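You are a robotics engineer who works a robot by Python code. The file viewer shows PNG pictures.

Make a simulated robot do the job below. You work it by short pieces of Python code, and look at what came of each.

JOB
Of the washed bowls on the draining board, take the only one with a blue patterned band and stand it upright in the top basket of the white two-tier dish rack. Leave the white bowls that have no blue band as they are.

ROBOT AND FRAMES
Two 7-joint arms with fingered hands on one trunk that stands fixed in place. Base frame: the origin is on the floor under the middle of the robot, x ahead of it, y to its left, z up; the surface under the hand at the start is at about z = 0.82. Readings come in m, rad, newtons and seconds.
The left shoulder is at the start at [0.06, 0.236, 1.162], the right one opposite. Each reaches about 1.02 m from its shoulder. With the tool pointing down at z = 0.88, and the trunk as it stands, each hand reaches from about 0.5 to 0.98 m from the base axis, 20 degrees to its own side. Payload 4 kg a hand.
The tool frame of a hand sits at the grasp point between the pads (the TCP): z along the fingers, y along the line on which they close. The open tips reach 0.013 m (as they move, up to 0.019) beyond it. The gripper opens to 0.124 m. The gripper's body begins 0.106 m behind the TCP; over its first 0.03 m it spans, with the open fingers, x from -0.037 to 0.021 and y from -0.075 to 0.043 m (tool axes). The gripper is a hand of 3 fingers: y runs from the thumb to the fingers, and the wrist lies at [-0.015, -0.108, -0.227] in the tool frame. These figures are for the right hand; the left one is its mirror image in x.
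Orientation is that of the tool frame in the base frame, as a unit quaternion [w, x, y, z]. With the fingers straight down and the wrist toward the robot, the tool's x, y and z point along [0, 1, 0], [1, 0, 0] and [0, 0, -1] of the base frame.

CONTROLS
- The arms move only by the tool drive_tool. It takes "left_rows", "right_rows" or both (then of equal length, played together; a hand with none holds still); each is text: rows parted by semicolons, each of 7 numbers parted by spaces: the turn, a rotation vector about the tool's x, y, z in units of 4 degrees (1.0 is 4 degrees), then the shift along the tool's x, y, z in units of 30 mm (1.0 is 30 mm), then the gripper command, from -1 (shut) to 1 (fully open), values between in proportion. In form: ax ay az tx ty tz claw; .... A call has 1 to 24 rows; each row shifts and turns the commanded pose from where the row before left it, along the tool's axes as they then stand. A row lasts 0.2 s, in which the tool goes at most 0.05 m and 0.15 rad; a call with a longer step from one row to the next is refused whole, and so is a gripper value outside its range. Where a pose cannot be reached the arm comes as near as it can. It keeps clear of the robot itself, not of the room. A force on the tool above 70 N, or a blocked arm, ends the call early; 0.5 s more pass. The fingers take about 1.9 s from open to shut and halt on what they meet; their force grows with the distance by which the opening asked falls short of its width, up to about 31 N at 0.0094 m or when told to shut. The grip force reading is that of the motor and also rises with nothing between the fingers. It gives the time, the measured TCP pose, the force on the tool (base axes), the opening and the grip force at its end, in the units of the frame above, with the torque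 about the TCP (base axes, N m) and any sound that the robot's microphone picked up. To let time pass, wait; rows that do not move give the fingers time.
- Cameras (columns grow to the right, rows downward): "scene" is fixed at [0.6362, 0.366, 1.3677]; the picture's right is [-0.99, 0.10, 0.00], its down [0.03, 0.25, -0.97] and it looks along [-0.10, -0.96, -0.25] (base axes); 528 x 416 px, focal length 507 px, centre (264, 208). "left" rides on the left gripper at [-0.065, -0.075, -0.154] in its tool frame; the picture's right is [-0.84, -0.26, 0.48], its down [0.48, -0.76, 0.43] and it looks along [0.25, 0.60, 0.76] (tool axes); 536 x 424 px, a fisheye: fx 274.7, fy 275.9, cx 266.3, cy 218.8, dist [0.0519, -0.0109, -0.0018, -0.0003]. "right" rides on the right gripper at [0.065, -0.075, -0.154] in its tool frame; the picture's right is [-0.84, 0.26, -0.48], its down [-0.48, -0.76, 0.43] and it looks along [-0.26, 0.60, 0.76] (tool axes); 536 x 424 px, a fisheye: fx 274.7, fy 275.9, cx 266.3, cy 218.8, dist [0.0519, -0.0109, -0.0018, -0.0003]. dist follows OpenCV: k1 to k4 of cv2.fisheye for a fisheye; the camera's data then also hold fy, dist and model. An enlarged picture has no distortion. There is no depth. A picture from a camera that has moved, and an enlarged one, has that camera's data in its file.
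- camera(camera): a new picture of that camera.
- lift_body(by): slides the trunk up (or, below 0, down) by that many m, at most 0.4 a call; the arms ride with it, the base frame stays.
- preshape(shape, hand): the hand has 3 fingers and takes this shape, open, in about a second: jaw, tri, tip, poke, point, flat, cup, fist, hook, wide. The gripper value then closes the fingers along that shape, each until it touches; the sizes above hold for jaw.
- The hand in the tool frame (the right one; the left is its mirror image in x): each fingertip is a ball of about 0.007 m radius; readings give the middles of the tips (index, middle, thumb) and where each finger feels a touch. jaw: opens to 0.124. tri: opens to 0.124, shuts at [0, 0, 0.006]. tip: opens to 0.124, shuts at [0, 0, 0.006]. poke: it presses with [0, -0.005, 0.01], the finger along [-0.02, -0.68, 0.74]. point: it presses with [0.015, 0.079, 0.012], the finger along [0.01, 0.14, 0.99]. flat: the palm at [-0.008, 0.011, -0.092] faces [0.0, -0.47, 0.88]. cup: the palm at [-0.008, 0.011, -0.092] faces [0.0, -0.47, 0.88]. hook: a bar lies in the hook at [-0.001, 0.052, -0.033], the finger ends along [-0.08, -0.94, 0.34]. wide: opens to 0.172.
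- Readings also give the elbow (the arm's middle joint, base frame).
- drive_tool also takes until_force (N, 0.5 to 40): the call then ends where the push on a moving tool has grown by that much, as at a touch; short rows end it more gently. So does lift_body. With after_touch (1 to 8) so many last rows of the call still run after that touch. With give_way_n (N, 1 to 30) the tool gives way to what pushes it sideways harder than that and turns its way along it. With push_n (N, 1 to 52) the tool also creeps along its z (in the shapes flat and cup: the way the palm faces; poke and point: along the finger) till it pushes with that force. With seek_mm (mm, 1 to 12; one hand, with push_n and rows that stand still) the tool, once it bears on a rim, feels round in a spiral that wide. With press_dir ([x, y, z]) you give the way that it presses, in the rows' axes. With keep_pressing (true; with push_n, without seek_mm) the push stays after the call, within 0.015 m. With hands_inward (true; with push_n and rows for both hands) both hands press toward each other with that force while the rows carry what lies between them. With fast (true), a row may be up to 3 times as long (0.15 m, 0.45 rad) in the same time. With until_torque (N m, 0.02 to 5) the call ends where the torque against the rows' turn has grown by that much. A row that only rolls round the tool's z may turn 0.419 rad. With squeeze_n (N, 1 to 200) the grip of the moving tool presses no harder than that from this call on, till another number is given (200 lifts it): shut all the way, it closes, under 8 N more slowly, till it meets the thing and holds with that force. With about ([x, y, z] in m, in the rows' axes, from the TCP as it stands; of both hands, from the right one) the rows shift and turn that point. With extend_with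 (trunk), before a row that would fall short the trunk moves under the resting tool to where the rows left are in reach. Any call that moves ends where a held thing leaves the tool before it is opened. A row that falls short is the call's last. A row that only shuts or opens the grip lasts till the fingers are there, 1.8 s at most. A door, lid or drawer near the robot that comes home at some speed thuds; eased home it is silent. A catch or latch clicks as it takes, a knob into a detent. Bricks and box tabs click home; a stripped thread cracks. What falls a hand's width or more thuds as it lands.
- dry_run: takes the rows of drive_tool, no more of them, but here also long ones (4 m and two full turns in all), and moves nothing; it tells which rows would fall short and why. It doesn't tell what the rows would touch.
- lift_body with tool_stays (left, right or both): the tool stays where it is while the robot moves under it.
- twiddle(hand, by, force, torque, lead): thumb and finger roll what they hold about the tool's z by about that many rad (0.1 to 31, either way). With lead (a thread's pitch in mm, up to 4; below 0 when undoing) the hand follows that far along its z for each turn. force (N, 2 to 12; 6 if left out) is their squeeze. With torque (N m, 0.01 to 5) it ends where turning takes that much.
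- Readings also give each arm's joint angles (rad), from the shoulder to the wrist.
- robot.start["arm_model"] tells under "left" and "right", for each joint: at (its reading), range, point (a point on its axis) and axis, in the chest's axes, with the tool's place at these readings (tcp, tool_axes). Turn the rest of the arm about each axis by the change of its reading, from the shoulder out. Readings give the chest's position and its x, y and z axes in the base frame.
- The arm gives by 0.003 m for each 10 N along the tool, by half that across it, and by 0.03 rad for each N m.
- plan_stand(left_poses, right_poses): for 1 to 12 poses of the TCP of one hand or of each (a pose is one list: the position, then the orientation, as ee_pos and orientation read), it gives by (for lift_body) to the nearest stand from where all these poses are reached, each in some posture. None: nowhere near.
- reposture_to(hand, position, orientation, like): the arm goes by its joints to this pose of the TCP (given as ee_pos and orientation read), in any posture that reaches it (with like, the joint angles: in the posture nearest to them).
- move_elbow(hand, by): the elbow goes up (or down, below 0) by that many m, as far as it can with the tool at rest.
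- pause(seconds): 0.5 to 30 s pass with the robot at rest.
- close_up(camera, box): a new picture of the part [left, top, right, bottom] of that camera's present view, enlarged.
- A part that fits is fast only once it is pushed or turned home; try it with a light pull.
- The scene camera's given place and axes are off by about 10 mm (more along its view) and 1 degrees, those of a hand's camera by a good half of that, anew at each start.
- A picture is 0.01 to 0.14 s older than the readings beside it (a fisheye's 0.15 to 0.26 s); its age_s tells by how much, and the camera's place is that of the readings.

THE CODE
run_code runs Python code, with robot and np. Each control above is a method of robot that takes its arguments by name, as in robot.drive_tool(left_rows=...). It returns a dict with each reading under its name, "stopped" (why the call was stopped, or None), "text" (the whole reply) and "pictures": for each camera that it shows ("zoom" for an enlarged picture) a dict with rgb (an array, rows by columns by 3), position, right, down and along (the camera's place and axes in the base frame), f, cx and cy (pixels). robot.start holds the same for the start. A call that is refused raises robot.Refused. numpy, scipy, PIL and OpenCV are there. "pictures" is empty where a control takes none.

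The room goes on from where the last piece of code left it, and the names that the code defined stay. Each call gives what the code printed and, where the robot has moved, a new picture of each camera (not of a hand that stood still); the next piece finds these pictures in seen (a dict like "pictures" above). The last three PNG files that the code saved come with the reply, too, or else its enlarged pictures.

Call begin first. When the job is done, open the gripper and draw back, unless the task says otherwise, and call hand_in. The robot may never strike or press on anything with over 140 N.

Request:
begin()

```text
The code runs in /workdir/runs/start0.
time: 0.0
left_ee_pos: [0.4323, -0.0861, 1.3766]
left_orientation: [-0.001, 0.707, 0.707, 0.0]
left_ft_force: [-0.7, -0.1, -0.2]
left_ft_torque: [0.04, 0.01, 0.02]
left_opening: 0.1236
left_gripper_force: 0.2
left_shape: jaw
left_fingertips: [[-0.0079, 0.0693, 0.0048], [0.0092, 0.0686, 0.0051], [-0.0006, -0.0692, 0.0019]]
left_joint angles: [-1.035, 0.267, -0.009, 1.576, -0.75, 1.29, 1.122]
left_elbow: [0.1318, 0.2476, 1.5578]
right_ee_pos: [0.3075, -0.457, 1.3409]
right_orientation: [0.0, 0.707, 0.707, 0.001]
right_ft_force: [-0.5, -0.9, 0.3]
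right_ft_torque: [0.0, 0.01, 0.03]
right_opening: 0.124
right_gripper_force: 0.0
right_shape: jaw
right_fingertips: [[0.0078, 0.0686, 0.0059], [-0.0087, 0.069, 0.0051], [0.0007, -0.0688, 0.0028]]
right_joint angles: [0.042, -0.634, -0.195, 1.97, -0.267, 1.086, -0.325]
right_elbow: [-0.1455, -0.353, 1.4864]
trunk travel left (down, up): [-0.525, 0.065]
chest position: [-0.0001, -0.0001, 1.1605]
chest axes: [[1.0, 0.0002, -0.0003], [-0.0002, 1.0, 0.0009], [0.0003, -0.0009, 1.0]]
at 0 s; pictures: scene, right, left
```

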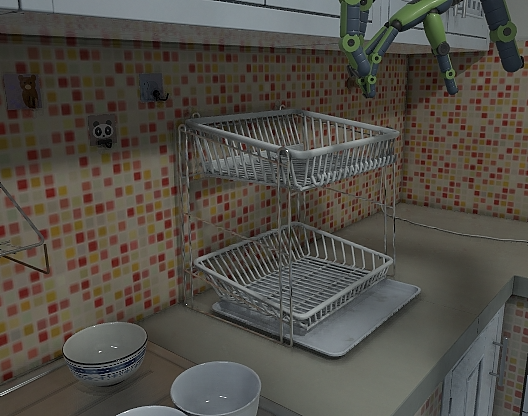

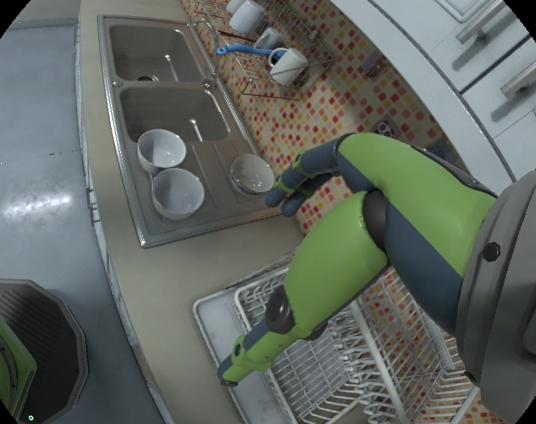

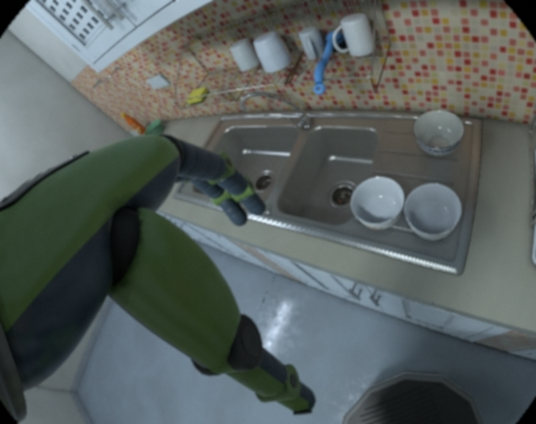

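```python
import json
print(robot.start.keys())
for k,p in robot.start['pictures'].items():
    print(k,{a:(np.round(b,4).tolist() if a!='rgb' and not isinstance(b,str) else (b.shape if a=='rgb' else b)) for a,b in p.items()})
print(robot.start['arm_model'])
r=robot.close_up(camera='scene',box=[30,290,290,416])
print(r['text'])
z1=r['pictures']['zoom']
r=robot.close_up(camera='scene',box=[160,80,440,370])
z2=r['pictures']['zoom']
r=robot.close_up(camera='right',box=[120,110,300,250])
z3=r['pictures']['zoom']
print({a:(np.round(b,4).tolist() if a!='rgb' and not isinstance(b,str) else (b.shape if a=='rgb' else b)) for a,b in z3.items()})
```

```text
dict_keys(['stopped', 'text', 'time', 'left_ee_pos', 'left_orientation', 'left_ft_force', 'left_ft_torque', 'left_opening', 'left_gripper_force', 'left_shape', 'left_fingertips', 'left_joint angles', 'left_elbow', 'right_ee_pos', 'right_orientation', 'right_ft_force', 'right_ft_torque', 'right_opening', 'right_gripper_force', 'right_shape', 'right_fingertips', 'right_joint angles', 'right_elbow', 'trunk travel left (down, up)', 'chest position', 'chest axes', 'pictures', 'arm_model'])
scene {'position': [0.6362, 0.366, 1.3677], 'right': [-0.9946, 0.1035, 0.0], 'down': [0.0262, 0.2513, -0.9675], 'along': [-0.1002, -0.9623, -0.2527], 'f': 507.2, 'cx': 264.0, 'cy': 208.0, 'age_s': 0.043, 'rgb': (416, 528, 3)}
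right {'position': [0.2312, -0.3944, 1.4945], 'right': [0.2573, -0.8382, 0.4808], 'down': [-0.7596, -0.4831, -0.4356], 'along': [0.5974, -0.2532, -0.761], 'f': 274.7, 'cx': 266.3, 'cy': 218.8, 'fy': 275.9, 'dist': [0.0519, -0.0109, -0.0018, -0.0003], 'model': 'fisheye', 'age_s': 0.165, 'rgb': (424, 536, 3)}
left {'position': [0.3574, -0.1496, 1.5304], 'right': [-0.2576, -0.8382, -0.4806], 'down': [-0.7607, 0.4826, -0.434], 'along': [0.5957, 0.2537, -0.762], 'f': 274.7, 'cx': 266.3, 'cy': 218.8, 'fy': 275.9, 'dist': [0.0519, -0.0109, -0.0018, -0.0003], 'model': 'fisheye', 'age_s': 0.247, 'rgb': (424, 536, 3)}
{'left': {'at': [-1.03481, 0.26756, -0.00908, 1.5769, -0.75014, 1.2891, 1.12312], 'range': [[-2.25147, 2.25147], [-1.46608, 2.05949], [-2.56563, 2.56563], [0.03491, 2.56563], [-2.86234, 2.86234], [-2.00713, 2.00713], [-3.00197, 3.00197]], 'point': [[0.0597, 0.1775, -0.1615], [0.0596, 0.2367, 0.0001], [0.0757, 0.2508, 0.1174], [0.1328, 0.2496, 0.3926], [0.1976, 0.1511, 0.4347], [0.3238, -0.0675, 0.4421], [0.3659, -0.0676, 0.3863]], 'axis': [[-0.0003, 0.3438, 0.9391], [0.8598, 0.4796, -0.1753], [-0.1347, -0.118, -0.9838], [0.8553, 0.4875, -0.1756], [-0.4995, 0.8658, -0.0293], [0.7197, 0.4335, 0.5424], [-0.6022, 0.0007, 0.7984]], 'slides': [False, False, False, False, False, False, False], 'tcp': [0.4315, -0.0829, 0.2155], 'tool_axes': [[-0.0001, 1.0, -0.001], [1.0, 0.0001, 0.0004], [0.0004, -0.001, -1.0]]}, 'right': {'at': [0.04206, -0.63425, -0.19635, 1.97135, -0.26738, 1.08594, -0.32515], 'range': [[-2.25147, 2.25147], [-1.46608, 2.05949], [-2.56563, 2.56563], [0.03491, 2.56563], [-2.86234, 2.86234], [-2.00713, 2.00713], [-3.00197, 3.00197]], 'point': [[0.0597, -0.1756, -0.1612], [0.0596, -0.2345, 0.0005], [-0.011, -0.2646, 0.0918], [-0.1452, -0.3509, 0.3232], [-0.0417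, -0.3999, 0.3738], [0.1982, -0.4712, 0.4074], [0.2404, -0.4712, 0.3515]], 'axis': [[0.0003, 0.342, -0.9397], [0.042, 0.9389, 0.3417], [-0.5923, -0.252, 0.7653], [0.1981, 0.8751, 0.4416], [0.9501, -0.2822, 0.133], [0.2548, 0.9479, 0.1914], [0.6021, -0.0006, -0.7984]], 'slides': [False, False, False, False, False, False, False], 'tcp': [0.3059, -0.4563, 0.1807], 'tool_axes': [[-0.0002, 1.0, -0.0009], [1.0, 0.0002, 0.0004], [0.0004, -0.0009, -1.0]]}}
2.03 times; it has an f, cx and cy of its own
{'position': [0.2312, -0.3944, 1.4945], 'right': [0.2573, -0.8382, 0.4808], 'down': [-0.7596, -0.4831, -0.4356], 'along': [0.5974, -0.2532, -0.761], 'f': 724.7, 'cx': 442.4, 'cy': 386.8, 'age_s': 0.165, 'rgb': (536, 536, 3)}
at 0 s; pictures: 002_zoom.png, 003_zoom.png, 004_zoom.png
```

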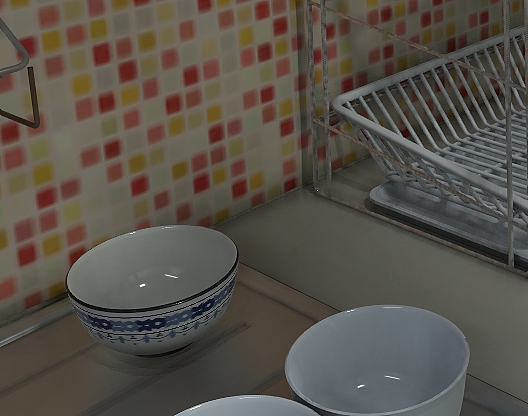

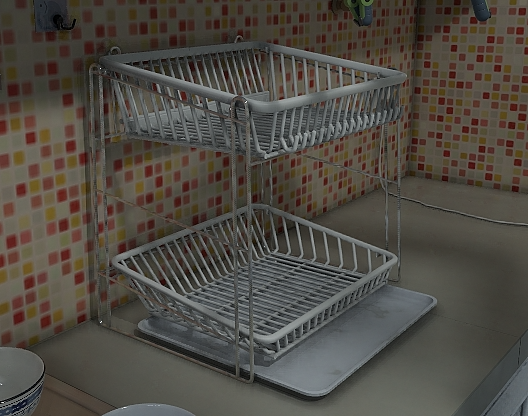

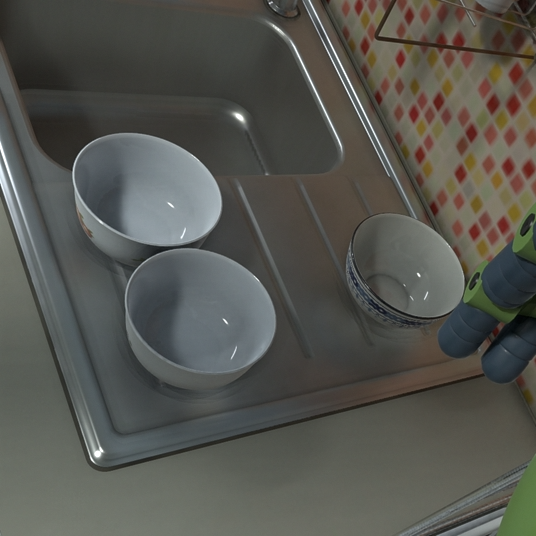

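```python
import cv2
from PIL import Image
from scipy.spatial.transform import Rotation as Rot
from scipy.optimize import least_squares
def ray(p,u,v):
    x=(u-p['cx'])/p['f']; y=(v-p['cy'])/p.get('fy',p['f'])
    if p.get('model')=='fisheye':
        td=np.hypot(x,y); k=p['dist']; t=td
        for _ in range(20):
            t=td/(1+k[0]*t**2+k[1]*t**4+k[2]*t**6+k[3]*t**8)
        s=np.sin(t)/max(td,1e-9); d=np.array([x*s,y*s,np.cos(t)])
    else: d=np.array([x,y,1.])
    d=d[0]*np.array(p['right'])+d[1]*np.array(p['down'])+d[2]*np.array(p['along'])
    return np.array(p['position']),d/np.linalg.norm(d)
def proj(p,X):
    X=np.atleast_2d(X)-np.array(p['position'])
    x=X@np.array(p['right']);y=X@np.array(p['down']);z=X@np.array(p['along'])
    if p.get('model')=='fisheye':
        r=np.hypot(x,y);t=np.arctan2(r,z);k=p['dist']
        td=t*(1+k[0]*t**2+k[1]*t**4+k[2]*t**6+k[3]*t**8)
        return np.c_[p['cx']+p['f']*td*x/r,p['cy']+p['fy']*td*y/r]
    return np.c_[p['cx']+p['f']*x/z,p['cy']+p.get('fy',p['f'])*y/z]
def onz(p,u,v,z):
    o,d=ray(p,u,v);return o+d*(z-o[2])/d[2]
def tri(*obs):
    A=np.zeros((3,3));b=np.zeros(3);rs=[]
    for p,u,v in obs:
        o,d=ray(p,u,v);M=np.eye(3)-np.outer(d,d);A+=M;b+=M@o;rs.append((o,M))
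    X=np.linalg.solve(A,b)
    return X,[round(float(np.linalg.norm(M@(X-o))),4) for o,M in rs]
S0=robot.start['pictures']
z4=robot.close_up(camera='left',box=[335,90,485,260])['pictures']['zoom']
z5=robot.close_up(camera='right',box=[180,230,500,424])['pictures']['zoom']
z6=robot.close_up(camera='scene',box=[170,90,410,220])['pictures']['zoom']
```

```text
at 0 s; pictures: 005_zoom.png, 006_zoom.png, 007_zoom.png
```

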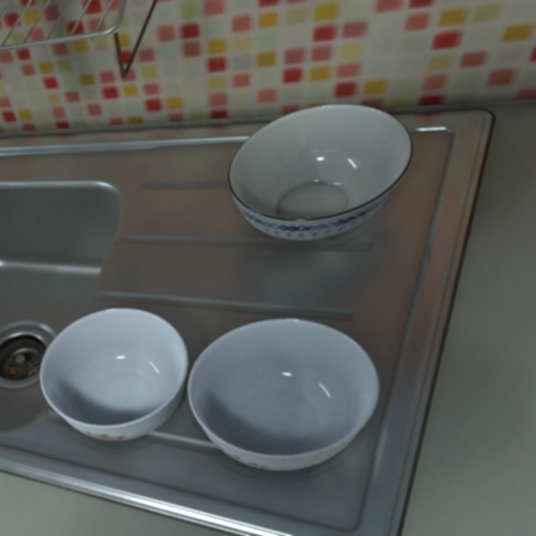

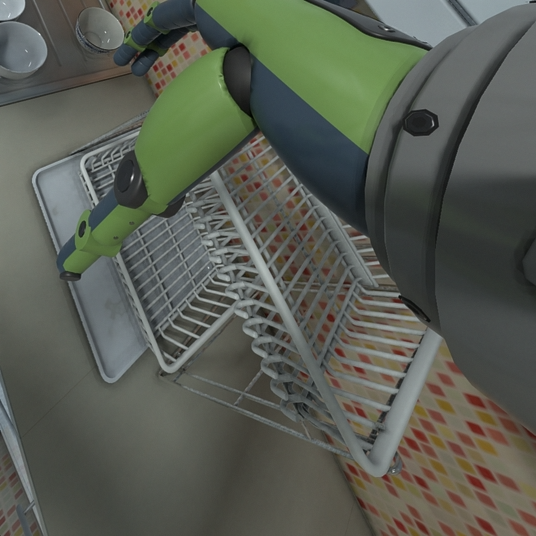

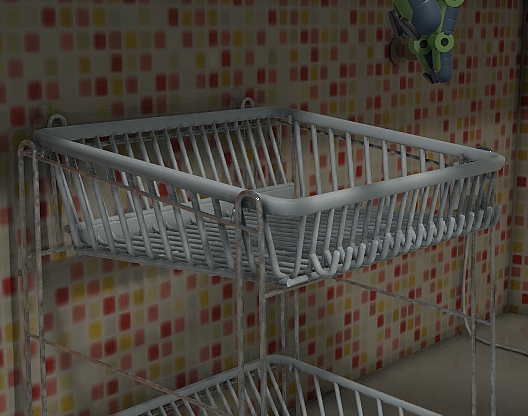

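```python
def circ(c,r,n=360):
    a=np.linspace(0,2*np.pi,n,endpoint=False);return np.c_[c[0]+r*np.cos(a),c[1]+r*np.sin(a),np.full(n,c[2])]
def fitrim(obs,x0):
    def f(x):
        out=[]
        for p,pts in obs:
            for u,v in pts:
                P=onz(p,u,v,x[2]);out.append(np.hypot(*(P[:2]-x[:2]))-x[3])
        return out
    s=least_squares(f,x0);return s.x,np.round(s.fun,4)
b1=[(66,283),(100,242),(170,225),(220,232),(239,252),(205,293),(130,310),(85,304)]
b3=[(351,250),(365,219),(395,213),(440,235),(464,280),(450,313),(420,319),(375,293)]
b4=[(229,180),(260,130),(330,104),(385,112),(412,147),(385,192),(310,221),(255,212)]
print(fitrim([(z1,b1),(z3,b3),(z4,b4)],[0.8,-0.3,0.88,0.06]))
print(fitrim([(z3,b3),(z4,b4)],[0.8,-0.3,0.88,0.06]))
w1=[(285,367),(320,320),(390,305),(445,320),(469,352),(440,400),(360,416),(305,400)]
w3=[(125,295),(150,257),(190,248),(245,270),(276,322),(255,362),(210,374),(150,345)]
w4=[(188,385),(220,338),(290,318),(350,338),(379,388),(350,435),(280,456),(215,435)]
print(fitrim([(z1,w1),(z3,w3),(z4,w4)],[0.6,-0.3,0.88,0.06]))
v3=[(72,175),(90,142),(125,133),(180,148),(222,200),(205,235),(165,247),(100,222)]
v4=[(41,375),(65,330),(120,308),(165,322),(188,360),(165,405),(110,427),(60,412)]
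print(fitrim([(z3,v3),(z4,v4)],[0.6,-0.3,0.88,0.06]))
# rack
print('top basket near right corner',tri((z6,500,160),(z5,376,468)))
print('tray corner',tri((z2,436,301),(z5,109,381)))
print('tray corner near',tri((z2,318,396),(z5,35,174)))
for nm,uv in dict(FL=(287,206),BL=(40,134),BR=(275,109),FR=(500,160)).items():
    print(nm,[np.round(onz(z6,*uv,z),3) for z in (1.2,1.22,1.24,1.26)])
```

```text
(array([ 0.83826881, -0.51388234,  0.88807306,  0.0759705 ]), array([ 0.0031,  0.0026, -0.0002, -0.0019, -0.0028,  0.0002,  0.0021,
        0.0045,  0.0019,  0.0046,  0.0043,  0.0011, -0.0049, -0.0073,
       -0.0066, -0.0066, -0.0095, -0.0105,  0.0002,  0.0066,  0.0099,
        0.0084,  0.0042, -0.0033]))
(array([ 0.80588729, -0.5014604 ,  0.92285625,  0.07085524]), array([-0.0018, -0.001 , -0.0003,  0.0007,  0.0003, -0.0001, -0.0007,
       -0.0052,  0.0013, -0.0019,  0.    ,  0.0004,  0.0008,  0.0011,
        0.0037,  0.0028]))
(array([ 0.63694194, -0.34587047,  0.89077996,  0.07102192]), array([ 0.0022,  0.0018,  0.0005, -0.0016, -0.0013,  0.0029,  0.003 ,
        0.0036, -0.0003,  0.0038,  0.0049,  0.0012, -0.001 , -0.0057,
       -0.0078, -0.009 , -0.0074, -0.0097, -0.0019,  0.0039,  0.009 ,
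        0.0078,  0.0038, -0.0028]))
(array([ 0.71787077, -0.24166452,  0.91198758,  0.06750676]), array([-0.0027, -0.0005,  0.0003,  0.0011,  0.0033,  0.0002, -0.001 ,
       -0.0044,  0.0013, -0.0024, -0.0015, -0.0023,  0.0011,  0.0019,
        0.0031,  0.0024]))
top basket near right corner (array([ 0.17741294, -0.86275931,  1.23040635]), [0.0033, 0.0033])
tray corner (array([ 0.12544866, -0.78227386,  0.84264921]), [0.0069, 0.0069])
tray corner near (array([ 0.40481725, -0.50877111,  0.83536301]), [0.006, 0.006])
FL [array([ 0.441, -0.732,  1.2  ]), array([ 0.464, -0.601,  1.22 ]), array([ 0.488, -0.47 ,  1.24 ]), array([ 0.511, -0.339,  1.26 ])]
BL [array([ 0.721, -1.592,  1.2  ]), array([ 0.711, -1.358,  1.22 ]), array([ 0.7  , -1.125,  1.24 ]), array([ 0.69 , -0.891,  1.26 ])]
BR [array([ 0.213, -2.196,  1.2  ]), array([ 0.263, -1.89 ,  1.22 ]), array([ 0.314, -1.585,  1.24 ]), array([ 0.364, -1.279,  1.26 ])]
FR [array([ 0.079, -1.116,  1.2  ]), array([ 0.145, -0.94 ,  1.22 ]), array([ 0.212, -0.763,  1.24 ]), array([ 0.278, -0.586,  1.26 ])]
at 0 s; pictures: none, as the robot has not moved
```

```python
def ortho(p,z,x0,x1,y0,y1,res=0.002,grid=0.1):
    xs=np.arange(x1,x0,-res);ys=np.arange(y1,y0,-res)
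    X,Y=np.meshgrid(xs,ys,indexing='ij')
    P=np.c_[X.ravel(),Y.ravel(),np.full(X.size,z)]
    uv=proj(p,P)
    back=(P-np.array(p['position']))@np.array(p['along'])<0.01
    uv[back]=-10
    im=cv2.remap(np.ascontiguousarray(p['rgb']).astype(np.uint8),uv[:,0].reshape(X.shape).astype(np.float32),uv[:,1].reshape(X.shape).astype(np.float32),cv2.INTER_LINEAR)
    im=np.ascontiguousarray(im)
    for x in np.arange(np.ceil(x0/grid)*grid,x1,grid):
        r=int(round((x1-x)/res));cv2.line(im,(0,r),(im.shape[1],r),(0,255,255),1) if False else None
        cv2.putText(im,'%.2f'%x,(0,r),0,0.35,(255,255,0),1)
        for y in np.arange(np.ceil(y0/grid)*grid,y1,grid):
            c=int(round((y1-y)/res));cv2.circle(im,(c,r),1,(255,0,0),-1)
    for y in np.arange(np.ceil(y0/grid)*grid,y1,grid):
        c=int(round((y1-y)/res));cv2.putText(im,'%.2f'%y,(c-15,10),0,0.35,(255,255,0),1)
    return im
for k in ['left','right','scene']:
    Image.fromarray(ortho(S0[k],0.83,-0.2,1.3,-1.4,0.4)).save(f'o_{k}.png')
```

```text
at 0 s; pictures: o_left.png, o_right.png, o_scene.png
```

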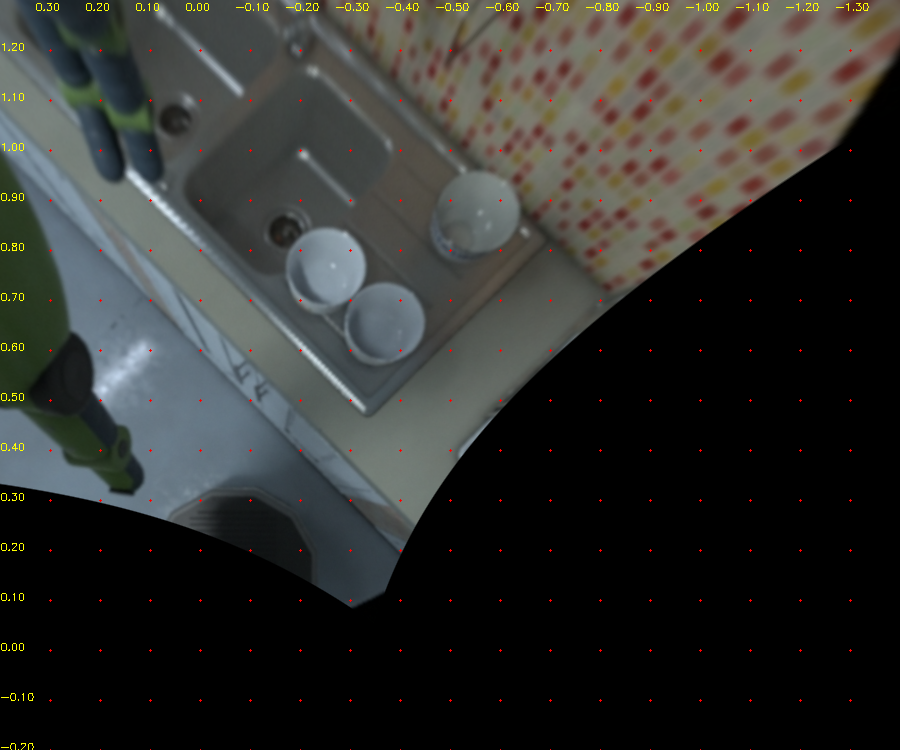

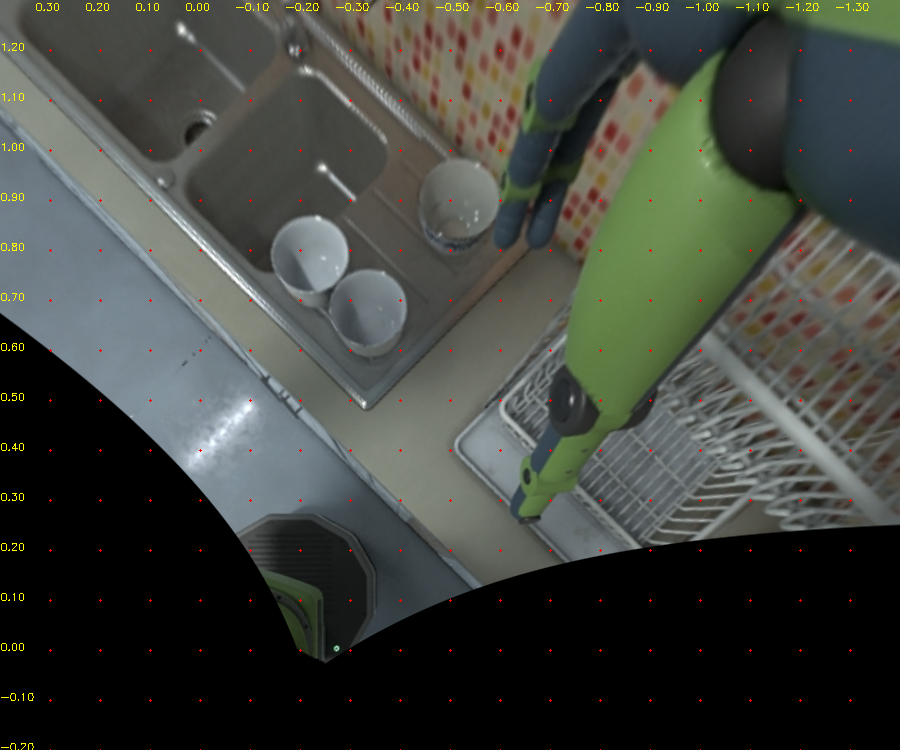

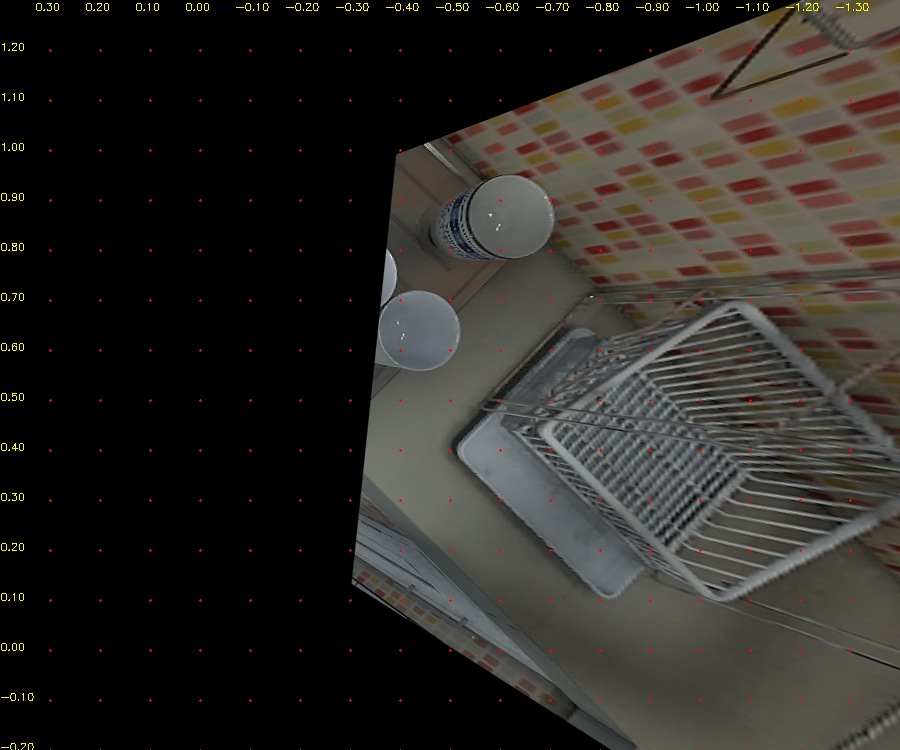

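```python
z7=robot.close_up(camera='scene',box=[264,0,528,208])['pictures']['zoom']
z8=robot.close_up(camera='scene',box=[0,0,264,208])['pictures']['zoom']
z9=robot.close_up(camera='right',box=[300,0,536,236])['pictures']['zoom']
```

```text
at 0 s; pictures: 008_zoom.png, 009_zoom.png, 010_zoom.png
```

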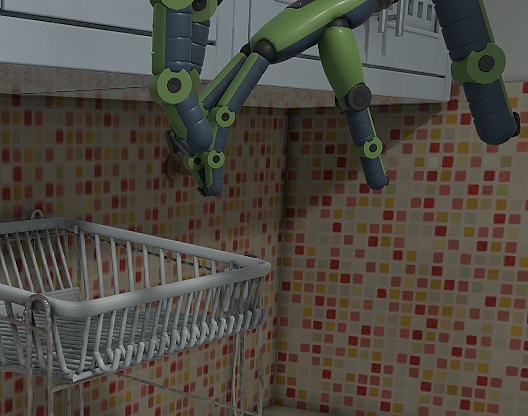

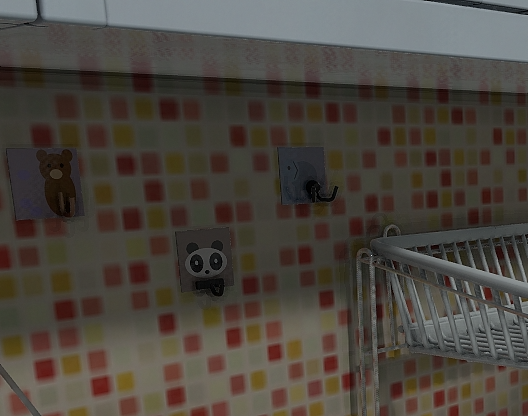

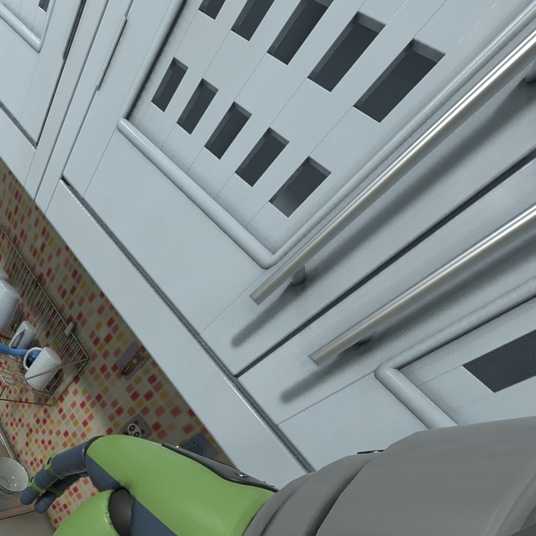

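```python
s2=np.sqrt(.5)
EA=np.array([s2,-s2,0]);EB=np.array([s2,s2,0]);EZ=np.array([0,0,1.])
def ab(P):P=np.asarray(P);return np.round(np.array([P@EA,P@EB,P[...,2]]).T,4)
def W(a,b,z):return a*EA+b*EB+z*EZ
def plane(p,uv1,uv2):
    o,d1=ray(p,*uv1);o,d2=ray(p,*uv2);n=np.cross(d1,d2);return o,n/np.linalg.norm(n)
def onplane(p,u,v,o2,n):
    o,d=ray(p,u,v);return o+d*((o2-o)@n)/(d@n)
o,n=plane(z9,(0,157),(245,475))
for p,uv in [(z8,(45,21)),(z8,(300,42)),(z8,(527,61)),(z7,(0,62)),(z7,(300,90)),(z7,(447,102))]:
    print(ab(onplane(p,*uv,o,n)))
print('cab bottom at wall', [ab(onplane(z8,*uv,W(1.085,0,0),EA)) for uv in [(0,67),(527,92)]])
print('wall base scene',[ab(onz(S0['scene'],*uv,0.82)) for uv in [(0,380),(150,318),(178,303),(400,203)]])
print('wall base left',[ab(onz(z4,*uv,0.82)) for uv in [(0,134),(200,119),(535,97)]])
for a in (0.72,0.74,0.76):
  print(a,'FL,FR',[ab(onplane(z6,*uv,W(a,0,0),EA)) for uv in [(287,206),(500,160)]])
for a in (1.03,1.05,1.07):
  print(a,'BL,BR',[ab(onplane(z6,*uv,W(a,0,0),EA)) for uv in [(40,134),(275,109)]])
print('feet',[ab(onz(z2,*uv,0.82)) for uv in [(93,322),(103,325),(239,378),(252,381),(398,281)]])
print('FR',ab(np.array([ 0.17741294, -0.86275931,  1.23040635])))
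print('cams',ab(np.array(z9['position'])),ab(np.array(z8['position'])))
```

```text
[0.7598 0.4205 1.4354]
[0.7545 0.2527 1.4372]
[0.7481 0.0234 1.4395]
[0.7505 0.0192 1.4391]
[ 0.747  -0.5818  1.4428]
[ 0.7344 -1.1608  1.448 ]
cab bottom at wall [array([1.085 , 0.298 , 1.4348]), array([ 1.085 , -0.391 ,  1.4438])]
wall base scene [array([1.0961, 0.3722, 0.82  ]), array([1.0787, 0.0371, 0.82  ]), array([ 1.0891, -0.0584,  0.82  ]), array([ 1.0987, -1.3685,  0.82  ])]
wall base left [array([1.0888, 0.639 , 0.82  ]), array([1.0929, 0.3627, 0.82  ]), array([1.0932, 0.0578, 0.82  ])]
0.72 FL,FR [array([ 0.72  , -0.049 ,  1.2288]), array([ 0.72  , -0.4574,  1.2321])]
0.74 FL,FR [array([ 0.74  , -0.0776,  1.2236]), array([ 0.74  , -0.5015,  1.227 ])]
0.76 FL,FR [array([ 0.76  , -0.1063,  1.2183]), array([ 0.76  , -0.5456,  1.2219])]
1.03 BL,BR [array([ 1.03  , -0.0609,  1.2703]), array([ 1.03  , -0.4626,  1.2747])]
1.05 BL,BR [array([ 1.05  , -0.0793,  1.2679]), array([ 1.05  , -0.4905,  1.2724])]
1.07 BL,BR [array([ 1.07  , -0.0976,  1.2656]), array([ 1.07  , -0.5184,  1.2702])]
feet [array([ 1.0773, -0.057 ,  0.82  ]), array([ 1.0552, -0.0598,  0.82  ]), array([ 0.7682, -0.0647,  0.82  ]), array([ 0.7482, -0.0699,  0.82  ]), array([ 0.7502, -0.5606,  0.82  ])]
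FR [ 0.7355 -0.4846  1.2304]
cams [ 0.4424 -0.1154  1.4945] [0.1911 0.7087 1.3677]
at 0 s; pictures: none, as the robot has not moved
```

```python
ST=dict(robot.start)
def upd(r):
    for k,v in r.items():
        if k!='pictures': ST[k]=v
    return r
def pose(h):
    q=ST[h+'_orientation'];return np.array(ST[h+'_ee_pos'],float),Rot.from_quat([q[1],q[2],q[3],q[0]])
def quat(R):
    q=R.as_quat();return [float(q[3]),float(q[0]),float(q[1]),float(q[2])]
G={'left':1.0,'right':1.0}
def mkrows(p0,R0,wps,g,step=0.03,astep=0.1,nmin=1):
    rows=[];p=p0.copy();R=R0
    for (p1,R1) in wps:
        p1=np.array(p1,float);rv=(R.inv()*R1).as_rotvec()
        n=max(nmin,int(np.ceil(np.linalg.norm(p1-p)/step)),int(np.ceil(np.linalg.norm(rv)/astep)))
        dp=(p1-p)/n
        for i in range(n):
            t=R.inv().apply(dp)/0.03;a=np.degrees(rv/n)/4
            rows.append(' '.join('%.4f'%x for x in [*a,*t,g]))
            R=R*Rot.from_rotvec(rv/n);p=p+dp
    return rows
def show(h='right',r=None):
    p,R=pose(h)
    print(h,'t',ST['time'],'abz',ab(p),'xyz',p,'F',ST[h+'_ft_force'],'T',ST[h+'_ft_torque'],'open',ST[h+'_opening'],'gf',ST[h+'_gripper_force'],'stop',ST['stopped'])
    print('   q',ST[h+'_joint angles'],'elbow',ab(np.array(ST[h+'_elbow'])),'chest',ST['chest position'])
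def dry(h,wps):
    p,R=pose(h);rows=mkrows(p,R,wps,G[h],step=0.08,astep=0.25)
    r=robot.dry_run(**{h+'_rows':';'.join(rows)});print(len(rows),r['text']);return r
def go(h,wps,step=0.03,astep=0.1,nmin=1,**kw):
    p,R=pose(h);rows=mkrows(p,R,wps,G[h],step,astep,nmin)
    for i in range(0,len(rows),24):
        r=upd(robot.drive_tool(**{h+'_rows':';'.join(rows[i:i+24])},**kw))
        if r['stopped']: print('STOPPED',r['stopped']);break
    show(h);p,R=pose(h)
    print('   err',np.round(ab(p-np.array(wps[-1][0])),4),np.round(np.degrees((R.inv()*wps[-1][1]).as_rotvec()),2))
    return r
def grip(h,g,n=1,**kw):
    G[h]=g;r=upd(robot.drive_tool(**{h+'_rows':';'.join(['0 0 0 0 0 0 %.4f'%g]*n)},**kw));show(h);print('   tips',ST[h+'_fingertips']);return r
pl,Rl=pose('left');pr,Rr=pose('right')
dry('left',[([0.38,0.17,1.37],Rl)])
r=go('left',[([0.38,0.17,1.37],Rl)])
dry('right',[([0.36,-0.33,1.15],Rr)])
r=go('right',[([0.36,-0.33,1.15],Rr)])
print(r['text'])
```

```text
4 every row is in reach
left fingertips at the last pose, as now bent (base frame): [[0.448, 0.164, 1.365], [0.448, 0.181, 1.365], [0.31, 0.172, 1.368]]
left t 2.4 abz [0.1487 0.3912 1.3713] xyz [0.3818 0.1715 1.3713] F [0.2, 0.3, 0.6] T [-0.03, -0.03, 0.03] open 0.1236 gf 0.0 stop None
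   q [-0.927, -0.314, -0.136, 1.979, -0.752, 1.272, 0.827] elbow [-0.3005  0.3202  1.5   ] chest [-0.0004, -0.0002, 1.1604]
   err [0.0002 0.0023 0.0013] [ 0.    0.16 -0.  ]
3 every row is in reach
right fingertips at the last pose, as now bent (base frame): [[0.429, -0.322, 1.146], [0.429, -0.339, 1.146], [0.291, -0.33, 1.149]]
right t 4.6 abz [0.4897 0.0226 1.1498] xyz [ 0.3623 -0.3303  1.1498] F [0.1, 0.0, -0.5] T [0.0, 0.02, 0.01] open 0.1241 gf 0.0 stop None
   q [0.199, -0.494, 0.035, 2.522, -0.379, 0.438, 0.009] elbow [ 0.1685 -0.2963  1.5176] chest [-0.0002, 0.0001, 1.1604]
   err [ 0.0018  0.0014 -0.0002] [-0.16  0.16  0.  ]
time: 4.6
left_ee_pos: [0.3821, 0.1715, 1.3714]
left_orientation: [-0.001, 0.707, 0.707, 0.0]
left_ft_force: [0.4, -0.2, -0.2]
left_ft_torque: [0.0, -0.01, 0.0]
left_opening: 0.1236
left_gripper_force: 0.2
left_shape: jaw
left_fingertips: [[-0.0079, 0.0693, 0.0048], [0.0092, 0.0686, 0.0051], [-0.0006, -0.0692, 0.0019]]
left_joint angles: [-0.925, -0.312, -0.136, 1.977, -0.752, 1.274, 0.829]
left_elbow: [0.0139, 0.4389, 1.5]
right_ee_pos: [0.3623, -0.3303, 1.1498]
right_orientation: [0.0, 0.707, 0.707, -0.001]
right_ft_force: [0.1, 0.0, -0.5]
right_ft_torque: [0.0, 0.02, 0.01]
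right_opening: 0.1241
right_gripper_force: 0.0
right_shape: jaw
right_fingertips: [[0.0078, 0.0686, 0.0059], [-0.0087, 0.069, 0.0051], [0.0007, -0.0688, 0.0028]]
right_joint angles: [0.199, -0.494, 0.035, 2.522, -0.379, 0.438, 0.009]
right_elbow: [-0.0904, -0.3287, 1.5176]
right joints allow a turn about the tool's z of: [1.047, -3.84]
trunk travel left (down, up): [-0.525, 0.065]
chest position: [-0.0002, 0.0001, 1.1604]
chest axes: [[1.0, -0.0001, -0.0002], [0.0001, 1.0, 0.0], [0.0002, 0.0, 1.0]]
at 5 s; pictures: scene, right, left
```

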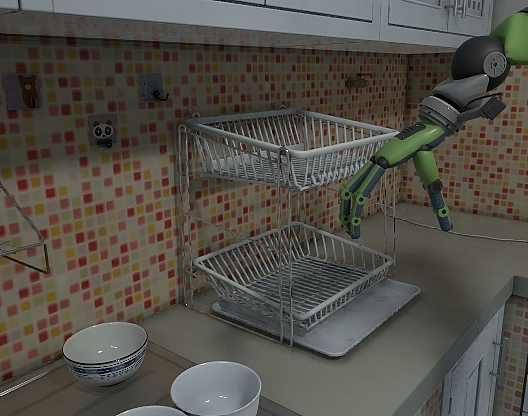

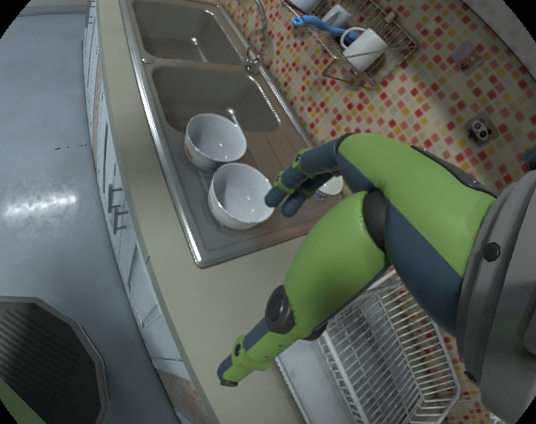

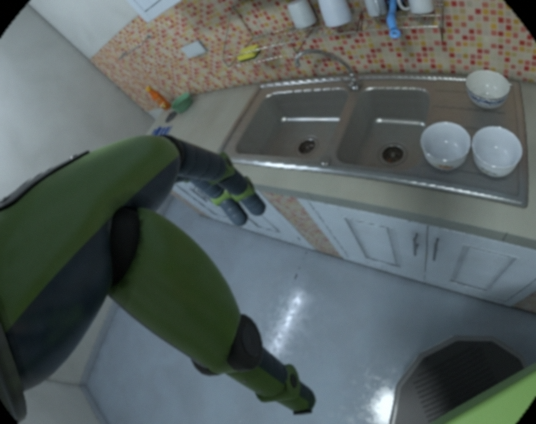

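```python
def profile(box,name=None):
    z=robot.close_up(camera='scene',box=box)['pictures']['zoom']
    p,R=pose('right');res=0.0006
    ys=np.arange(0.14,-0.24,-res);zs=np.arange(-0.32,0.04,res)
    Z,Y=np.meshgrid(zs,ys,indexing='ij')
    P=p+R.apply(np.c_[np.zeros(Y.size),Y.ravel(),Z.ravel()])
    uv=proj(z,P)
    im=cv2.remap(np.ascontiguousarray(z['rgb']).astype(np.uint8),uv[:,0].reshape(Y.shape).astype(np.float32),uv[:,1].reshape(Y.shape).astype(np.float32),cv2.INTER_LINEAR)
    im=np.clip(im*1.6,0,255).astype(np.uint8)
    for y in np.arange(-0.24,0.141,0.02):
        for zz in np.arange(-0.32,0.041,0.02):
            cv2.circle(im,(int((0.14-y)/res),int((zz+0.32)/res)),1,(0,255,255),-1)
        cv2.putText(im,'%d'%round(y*100),(int((0.14-y)/res)-8,10),0,0.35,(255,255,0),1)
    for zz in np.arange(-0.32,0.041,0.02):cv2.putText(im,'%d'%round(zz*100),(0,int((zz+0.32)/res)+3),0,0.35,(255,255,0),1)
    for t in ST['right_fingertips']:cv2.circle(im,(int((0.14-t[1])/res),int((t[2]+0.32)/res)),int(0.007/res),(255,0,0),1)
    return im
box=[300,10,528,260]
grip('right',-0.9)
Image.fromarray(profile(box)).save('p_shut.png')
grip('right',1)
upd(robot.preshape(shape='wide',hand='right'));show();print(ST['right_fingertips'])
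Image.fromarray(profile(box)).save('p_wide.png')
grip('right',0.68)
Image.fromarray(profile(box)).save('p_wide2.png')
```

```text
right t 7.6 abz [0.4896 0.0228 1.15  ] xyz [ 0.3623 -0.3301  1.15  ] F [0.0, 0.3, 0.9] T [0.04, 0.01, -0.01] open 0.0058 gf 0.1 stop None
   q [0.197, -0.496, 0.035, 2.522, -0.379, 0.438, 0.007] elbow [ 0.1685 -0.2963  1.5176] chest [-0.0002, 0.0001, 1.1604]
   tips [[0.0085, 0.0109, 0.005], [-0.009, 0.0098, 0.0049], [-0.0003, -0.0105, 0.007]]
right t 12.7 abz [0.4896 0.0228 1.15  ] xyz [ 0.3623 -0.3301  1.15  ] F [0.8, 0.3, 0.2] T [0.0, -0.01, 0.0] open 0.1175 gf 0.1 stop None
   q [0.197, -0.496, 0.035, 2.522, -0.379, 0.438, 0.007] elbow [ 0.1685 -0.2963  1.5176] chest [-0.0002, 0.0001, 1.1604]
   tips [[0.0079, 0.0684, 0.0053], [-0.0093, 0.0692, 0.0049], [-0.0002, -0.0687, 0.0018]]
right t 13.7 abz [0.4896 0.0228 1.15  ] xyz [ 0.3623 -0.3301  1.15  ] F [-0.6, 0.5, 0.3] T [0.01, 0.0, -0.01] open 0.1695 gf 0.0 stop None
   q [0.197, -0.496, 0.035, 2.522, -0.379, 0.438, 0.007] elbow [ 0.1685 -0.2963  1.5176] chest [-0.0002, 0.0001, 1.1604]
[[0.0081, 0.092, -0.0115], [-0.0089, 0.0905, -0.011], [-0.0001, -0.0905, -0.0128]]
right t 14.8 abz [0.4896 0.0228 1.15  ] xyz [ 0.3623 -0.3301  1.15  ] F [-0.6, -0.7, -0.3] T [0.04, 0.01, -0.01] open 0.1482 gf 0.0 stop None
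   q [0.197, -0.496, 0.035, 2.522, -0.379, 0.438, 0.007] elbow [ 0.1685 -0.2963  1.5176] chest [-0.0002, 0.0001, 1.1604]
   tips [[0.0077, 0.0791, -0.0012], [-0.0093, 0.0794, -0.0004], [0.0, -0.0789, -0.0044]]
at 15 s; pictures: scene, right, p_shut.png, p_wide.png, p_wide2.png
```

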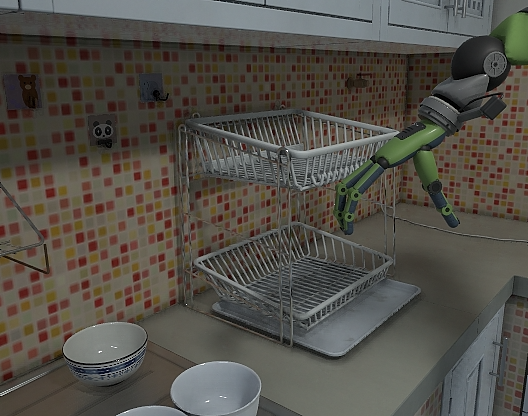

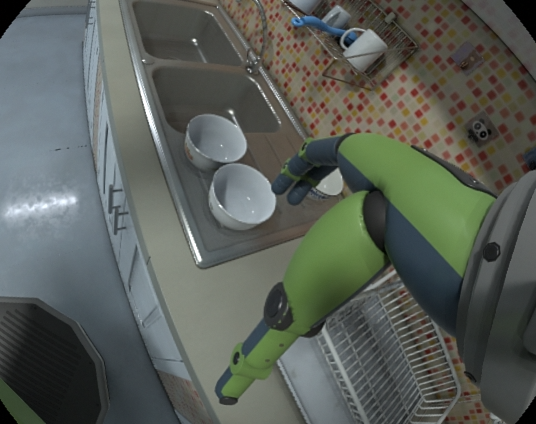

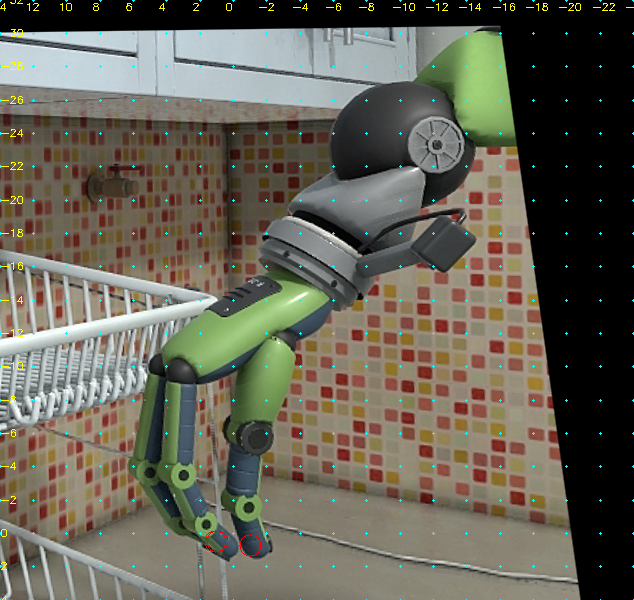

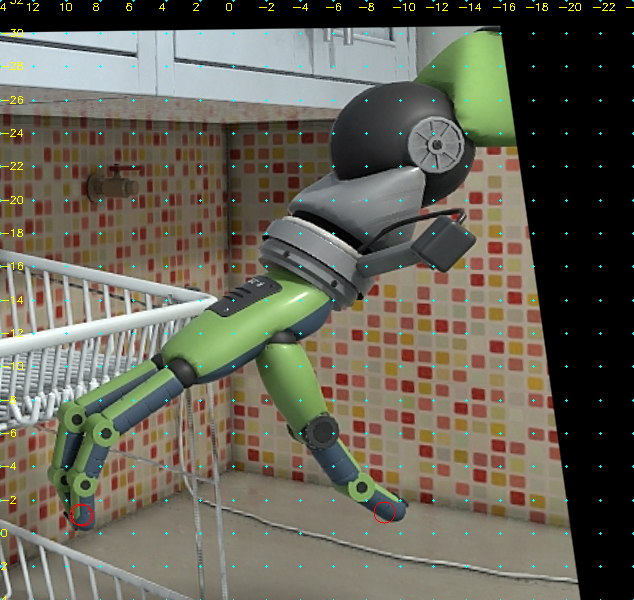

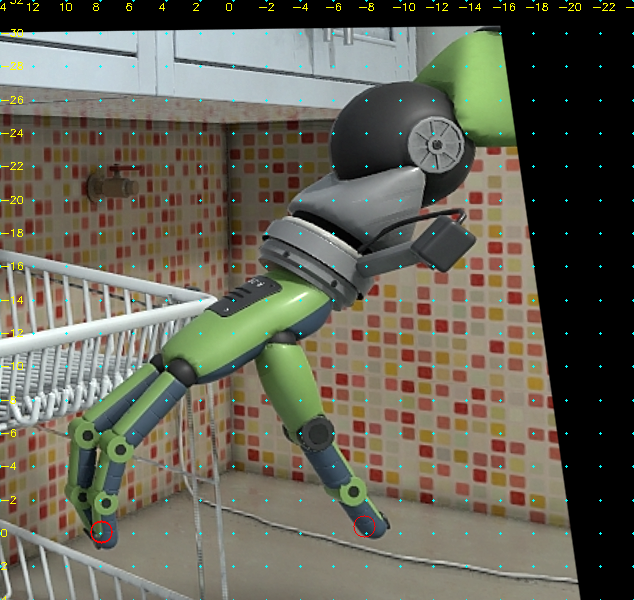

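```python
upd(robot.preshape(shape='jaw',hand='right'));G['right']=1
grip('right',-0.3)
def Rt(yaw,tilt,roll=0):
    y=np.radians(yaw);t=np.radians(tilt)
    f=np.array([np.cos(y),np.sin(y),0]);z=f*np.sin(t)-EZ*np.cos(t);yy=f*np.cos(t)+EZ*np.sin(t)
    return Rot.from_rotvec(f*np.radians(roll))*Rot.from_matrix(np.c_[np.cross(yy,z),yy,z])
wps=[(W(0.54,-0.1,1.25),Rt(-25,15)),(W(0.63,-0.38,1.32),Rt(-50,25))]
dry('right',wps)
```

```text
right t 17.9 abz [0.4896 0.0228 1.15  ] xyz [ 0.3623 -0.3301  1.15  ] F [-0.9, 0.1, 0.1] T [0.01, 0.02, 0.04] open 0.0432 gf 0.1 stop None
   q [0.197, -0.496, 0.035, 2.522, -0.379, 0.438, 0.007] elbow [ 0.1685 -0.2963  1.5176] chest [-0.0002, 0.0001, 1.1604]
   tips [[0.0082, 0.0283, 0.0046], [-0.0089, 0.0292, 0.0049], [0.0002, -0.0297, 0.007]]
7 every row is in reach
right fingertips at the last pose, as now bent (base frame): [[0.199, -0.729, 1.329], [0.186, -0.741, 1.329], [0.159, -0.695, 1.302]]
at 18 s; pictures: scene, right
```

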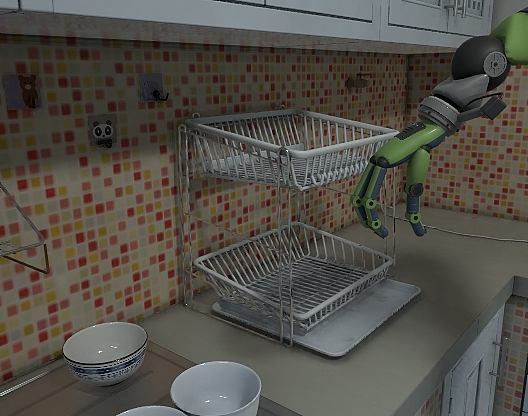

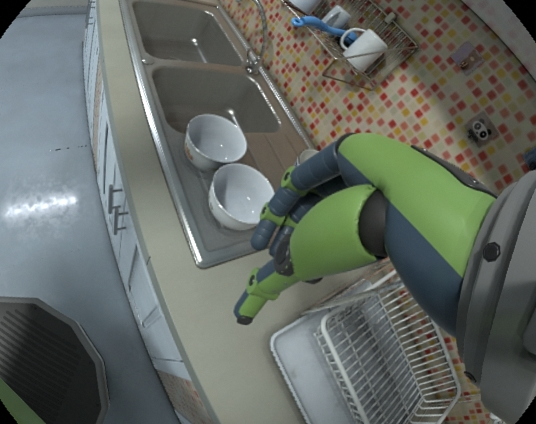

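```python
r=go('right',wps)
V1=r['pictures']
zA=robot.close_up(camera='right',box=[130,20,420,310])['pictures']['zoom']
```

```text
right t 21.8 abz [ 0.6278 -0.3847  1.3204] xyz [ 0.1719 -0.716   1.3204] F [0.2, -0.1, -0.8] T [0.01, 0.01, 0.01] open 0.0433 gf 0.2 stop None
   q [0.398, -0.754, -0.553, 2.044, -0.508, 0.405, -0.098] elbow [ 0.0668 -0.3148  1.4837] chest [-0.0007, -0.0001, 1.1604]
   err [-0.0022 -0.0047  0.0004] [-0.19  0.    0.25]
at 22 s; pictures: scene, right, 029_zoom.png
```

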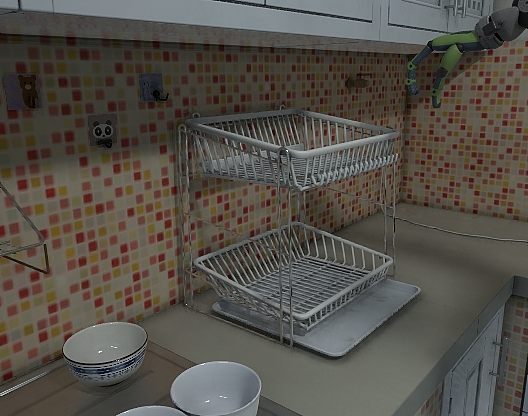

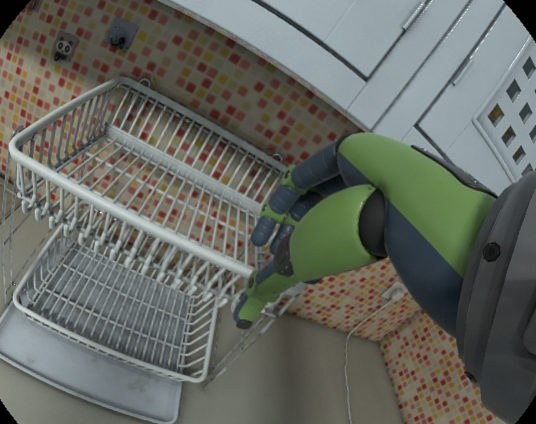

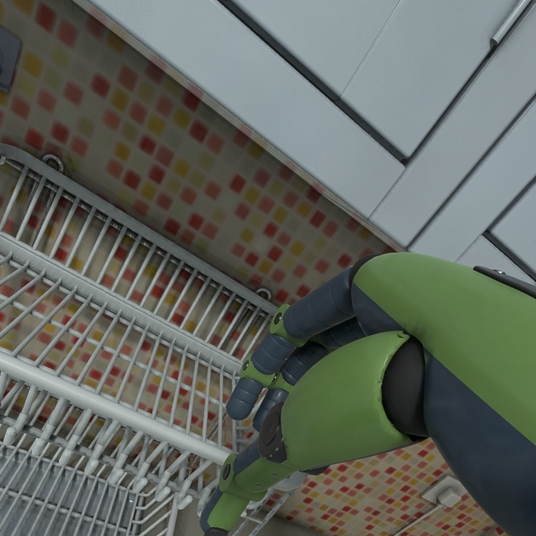

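```python
zA1=robot.close_up(camera='right',box=[0,60,170,240])['pictures']['zoom']
zA2=robot.close_up(camera='right',box=[120,120,320,320])['pictures']['zoom']
r=go('right',[(W(0.63,-0.2,1.36),Rt(-60,15))])
V2=r['pictures']
zB1=robot.close_up(camera='right',box=[40,80,340,380])['pictures']['zoom']
```

```text
right t 23.8 abz [ 0.6294 -0.1983  1.3622] xyz [ 0.3048 -0.5853  1.3622] F [-0.3, 0.1, -0.3] T [0.0, -0.01, 0.03] open 0.0435 gf 0.1 stop None
   q [0.949, -0.646, 0.216, 2.033, -0.506, 0.646, 0.487] elbow [ 0.0942 -0.1739  1.5438] chest [-0.0002, 0.0002, 1.1601]
   err [-0.0006  0.0017  0.0022] [ 0.16  0.29 -0.26]
at 24 s; pictures: scene, right, 031_zoom.png, 032_zoom.png, 034_zoom.png
```

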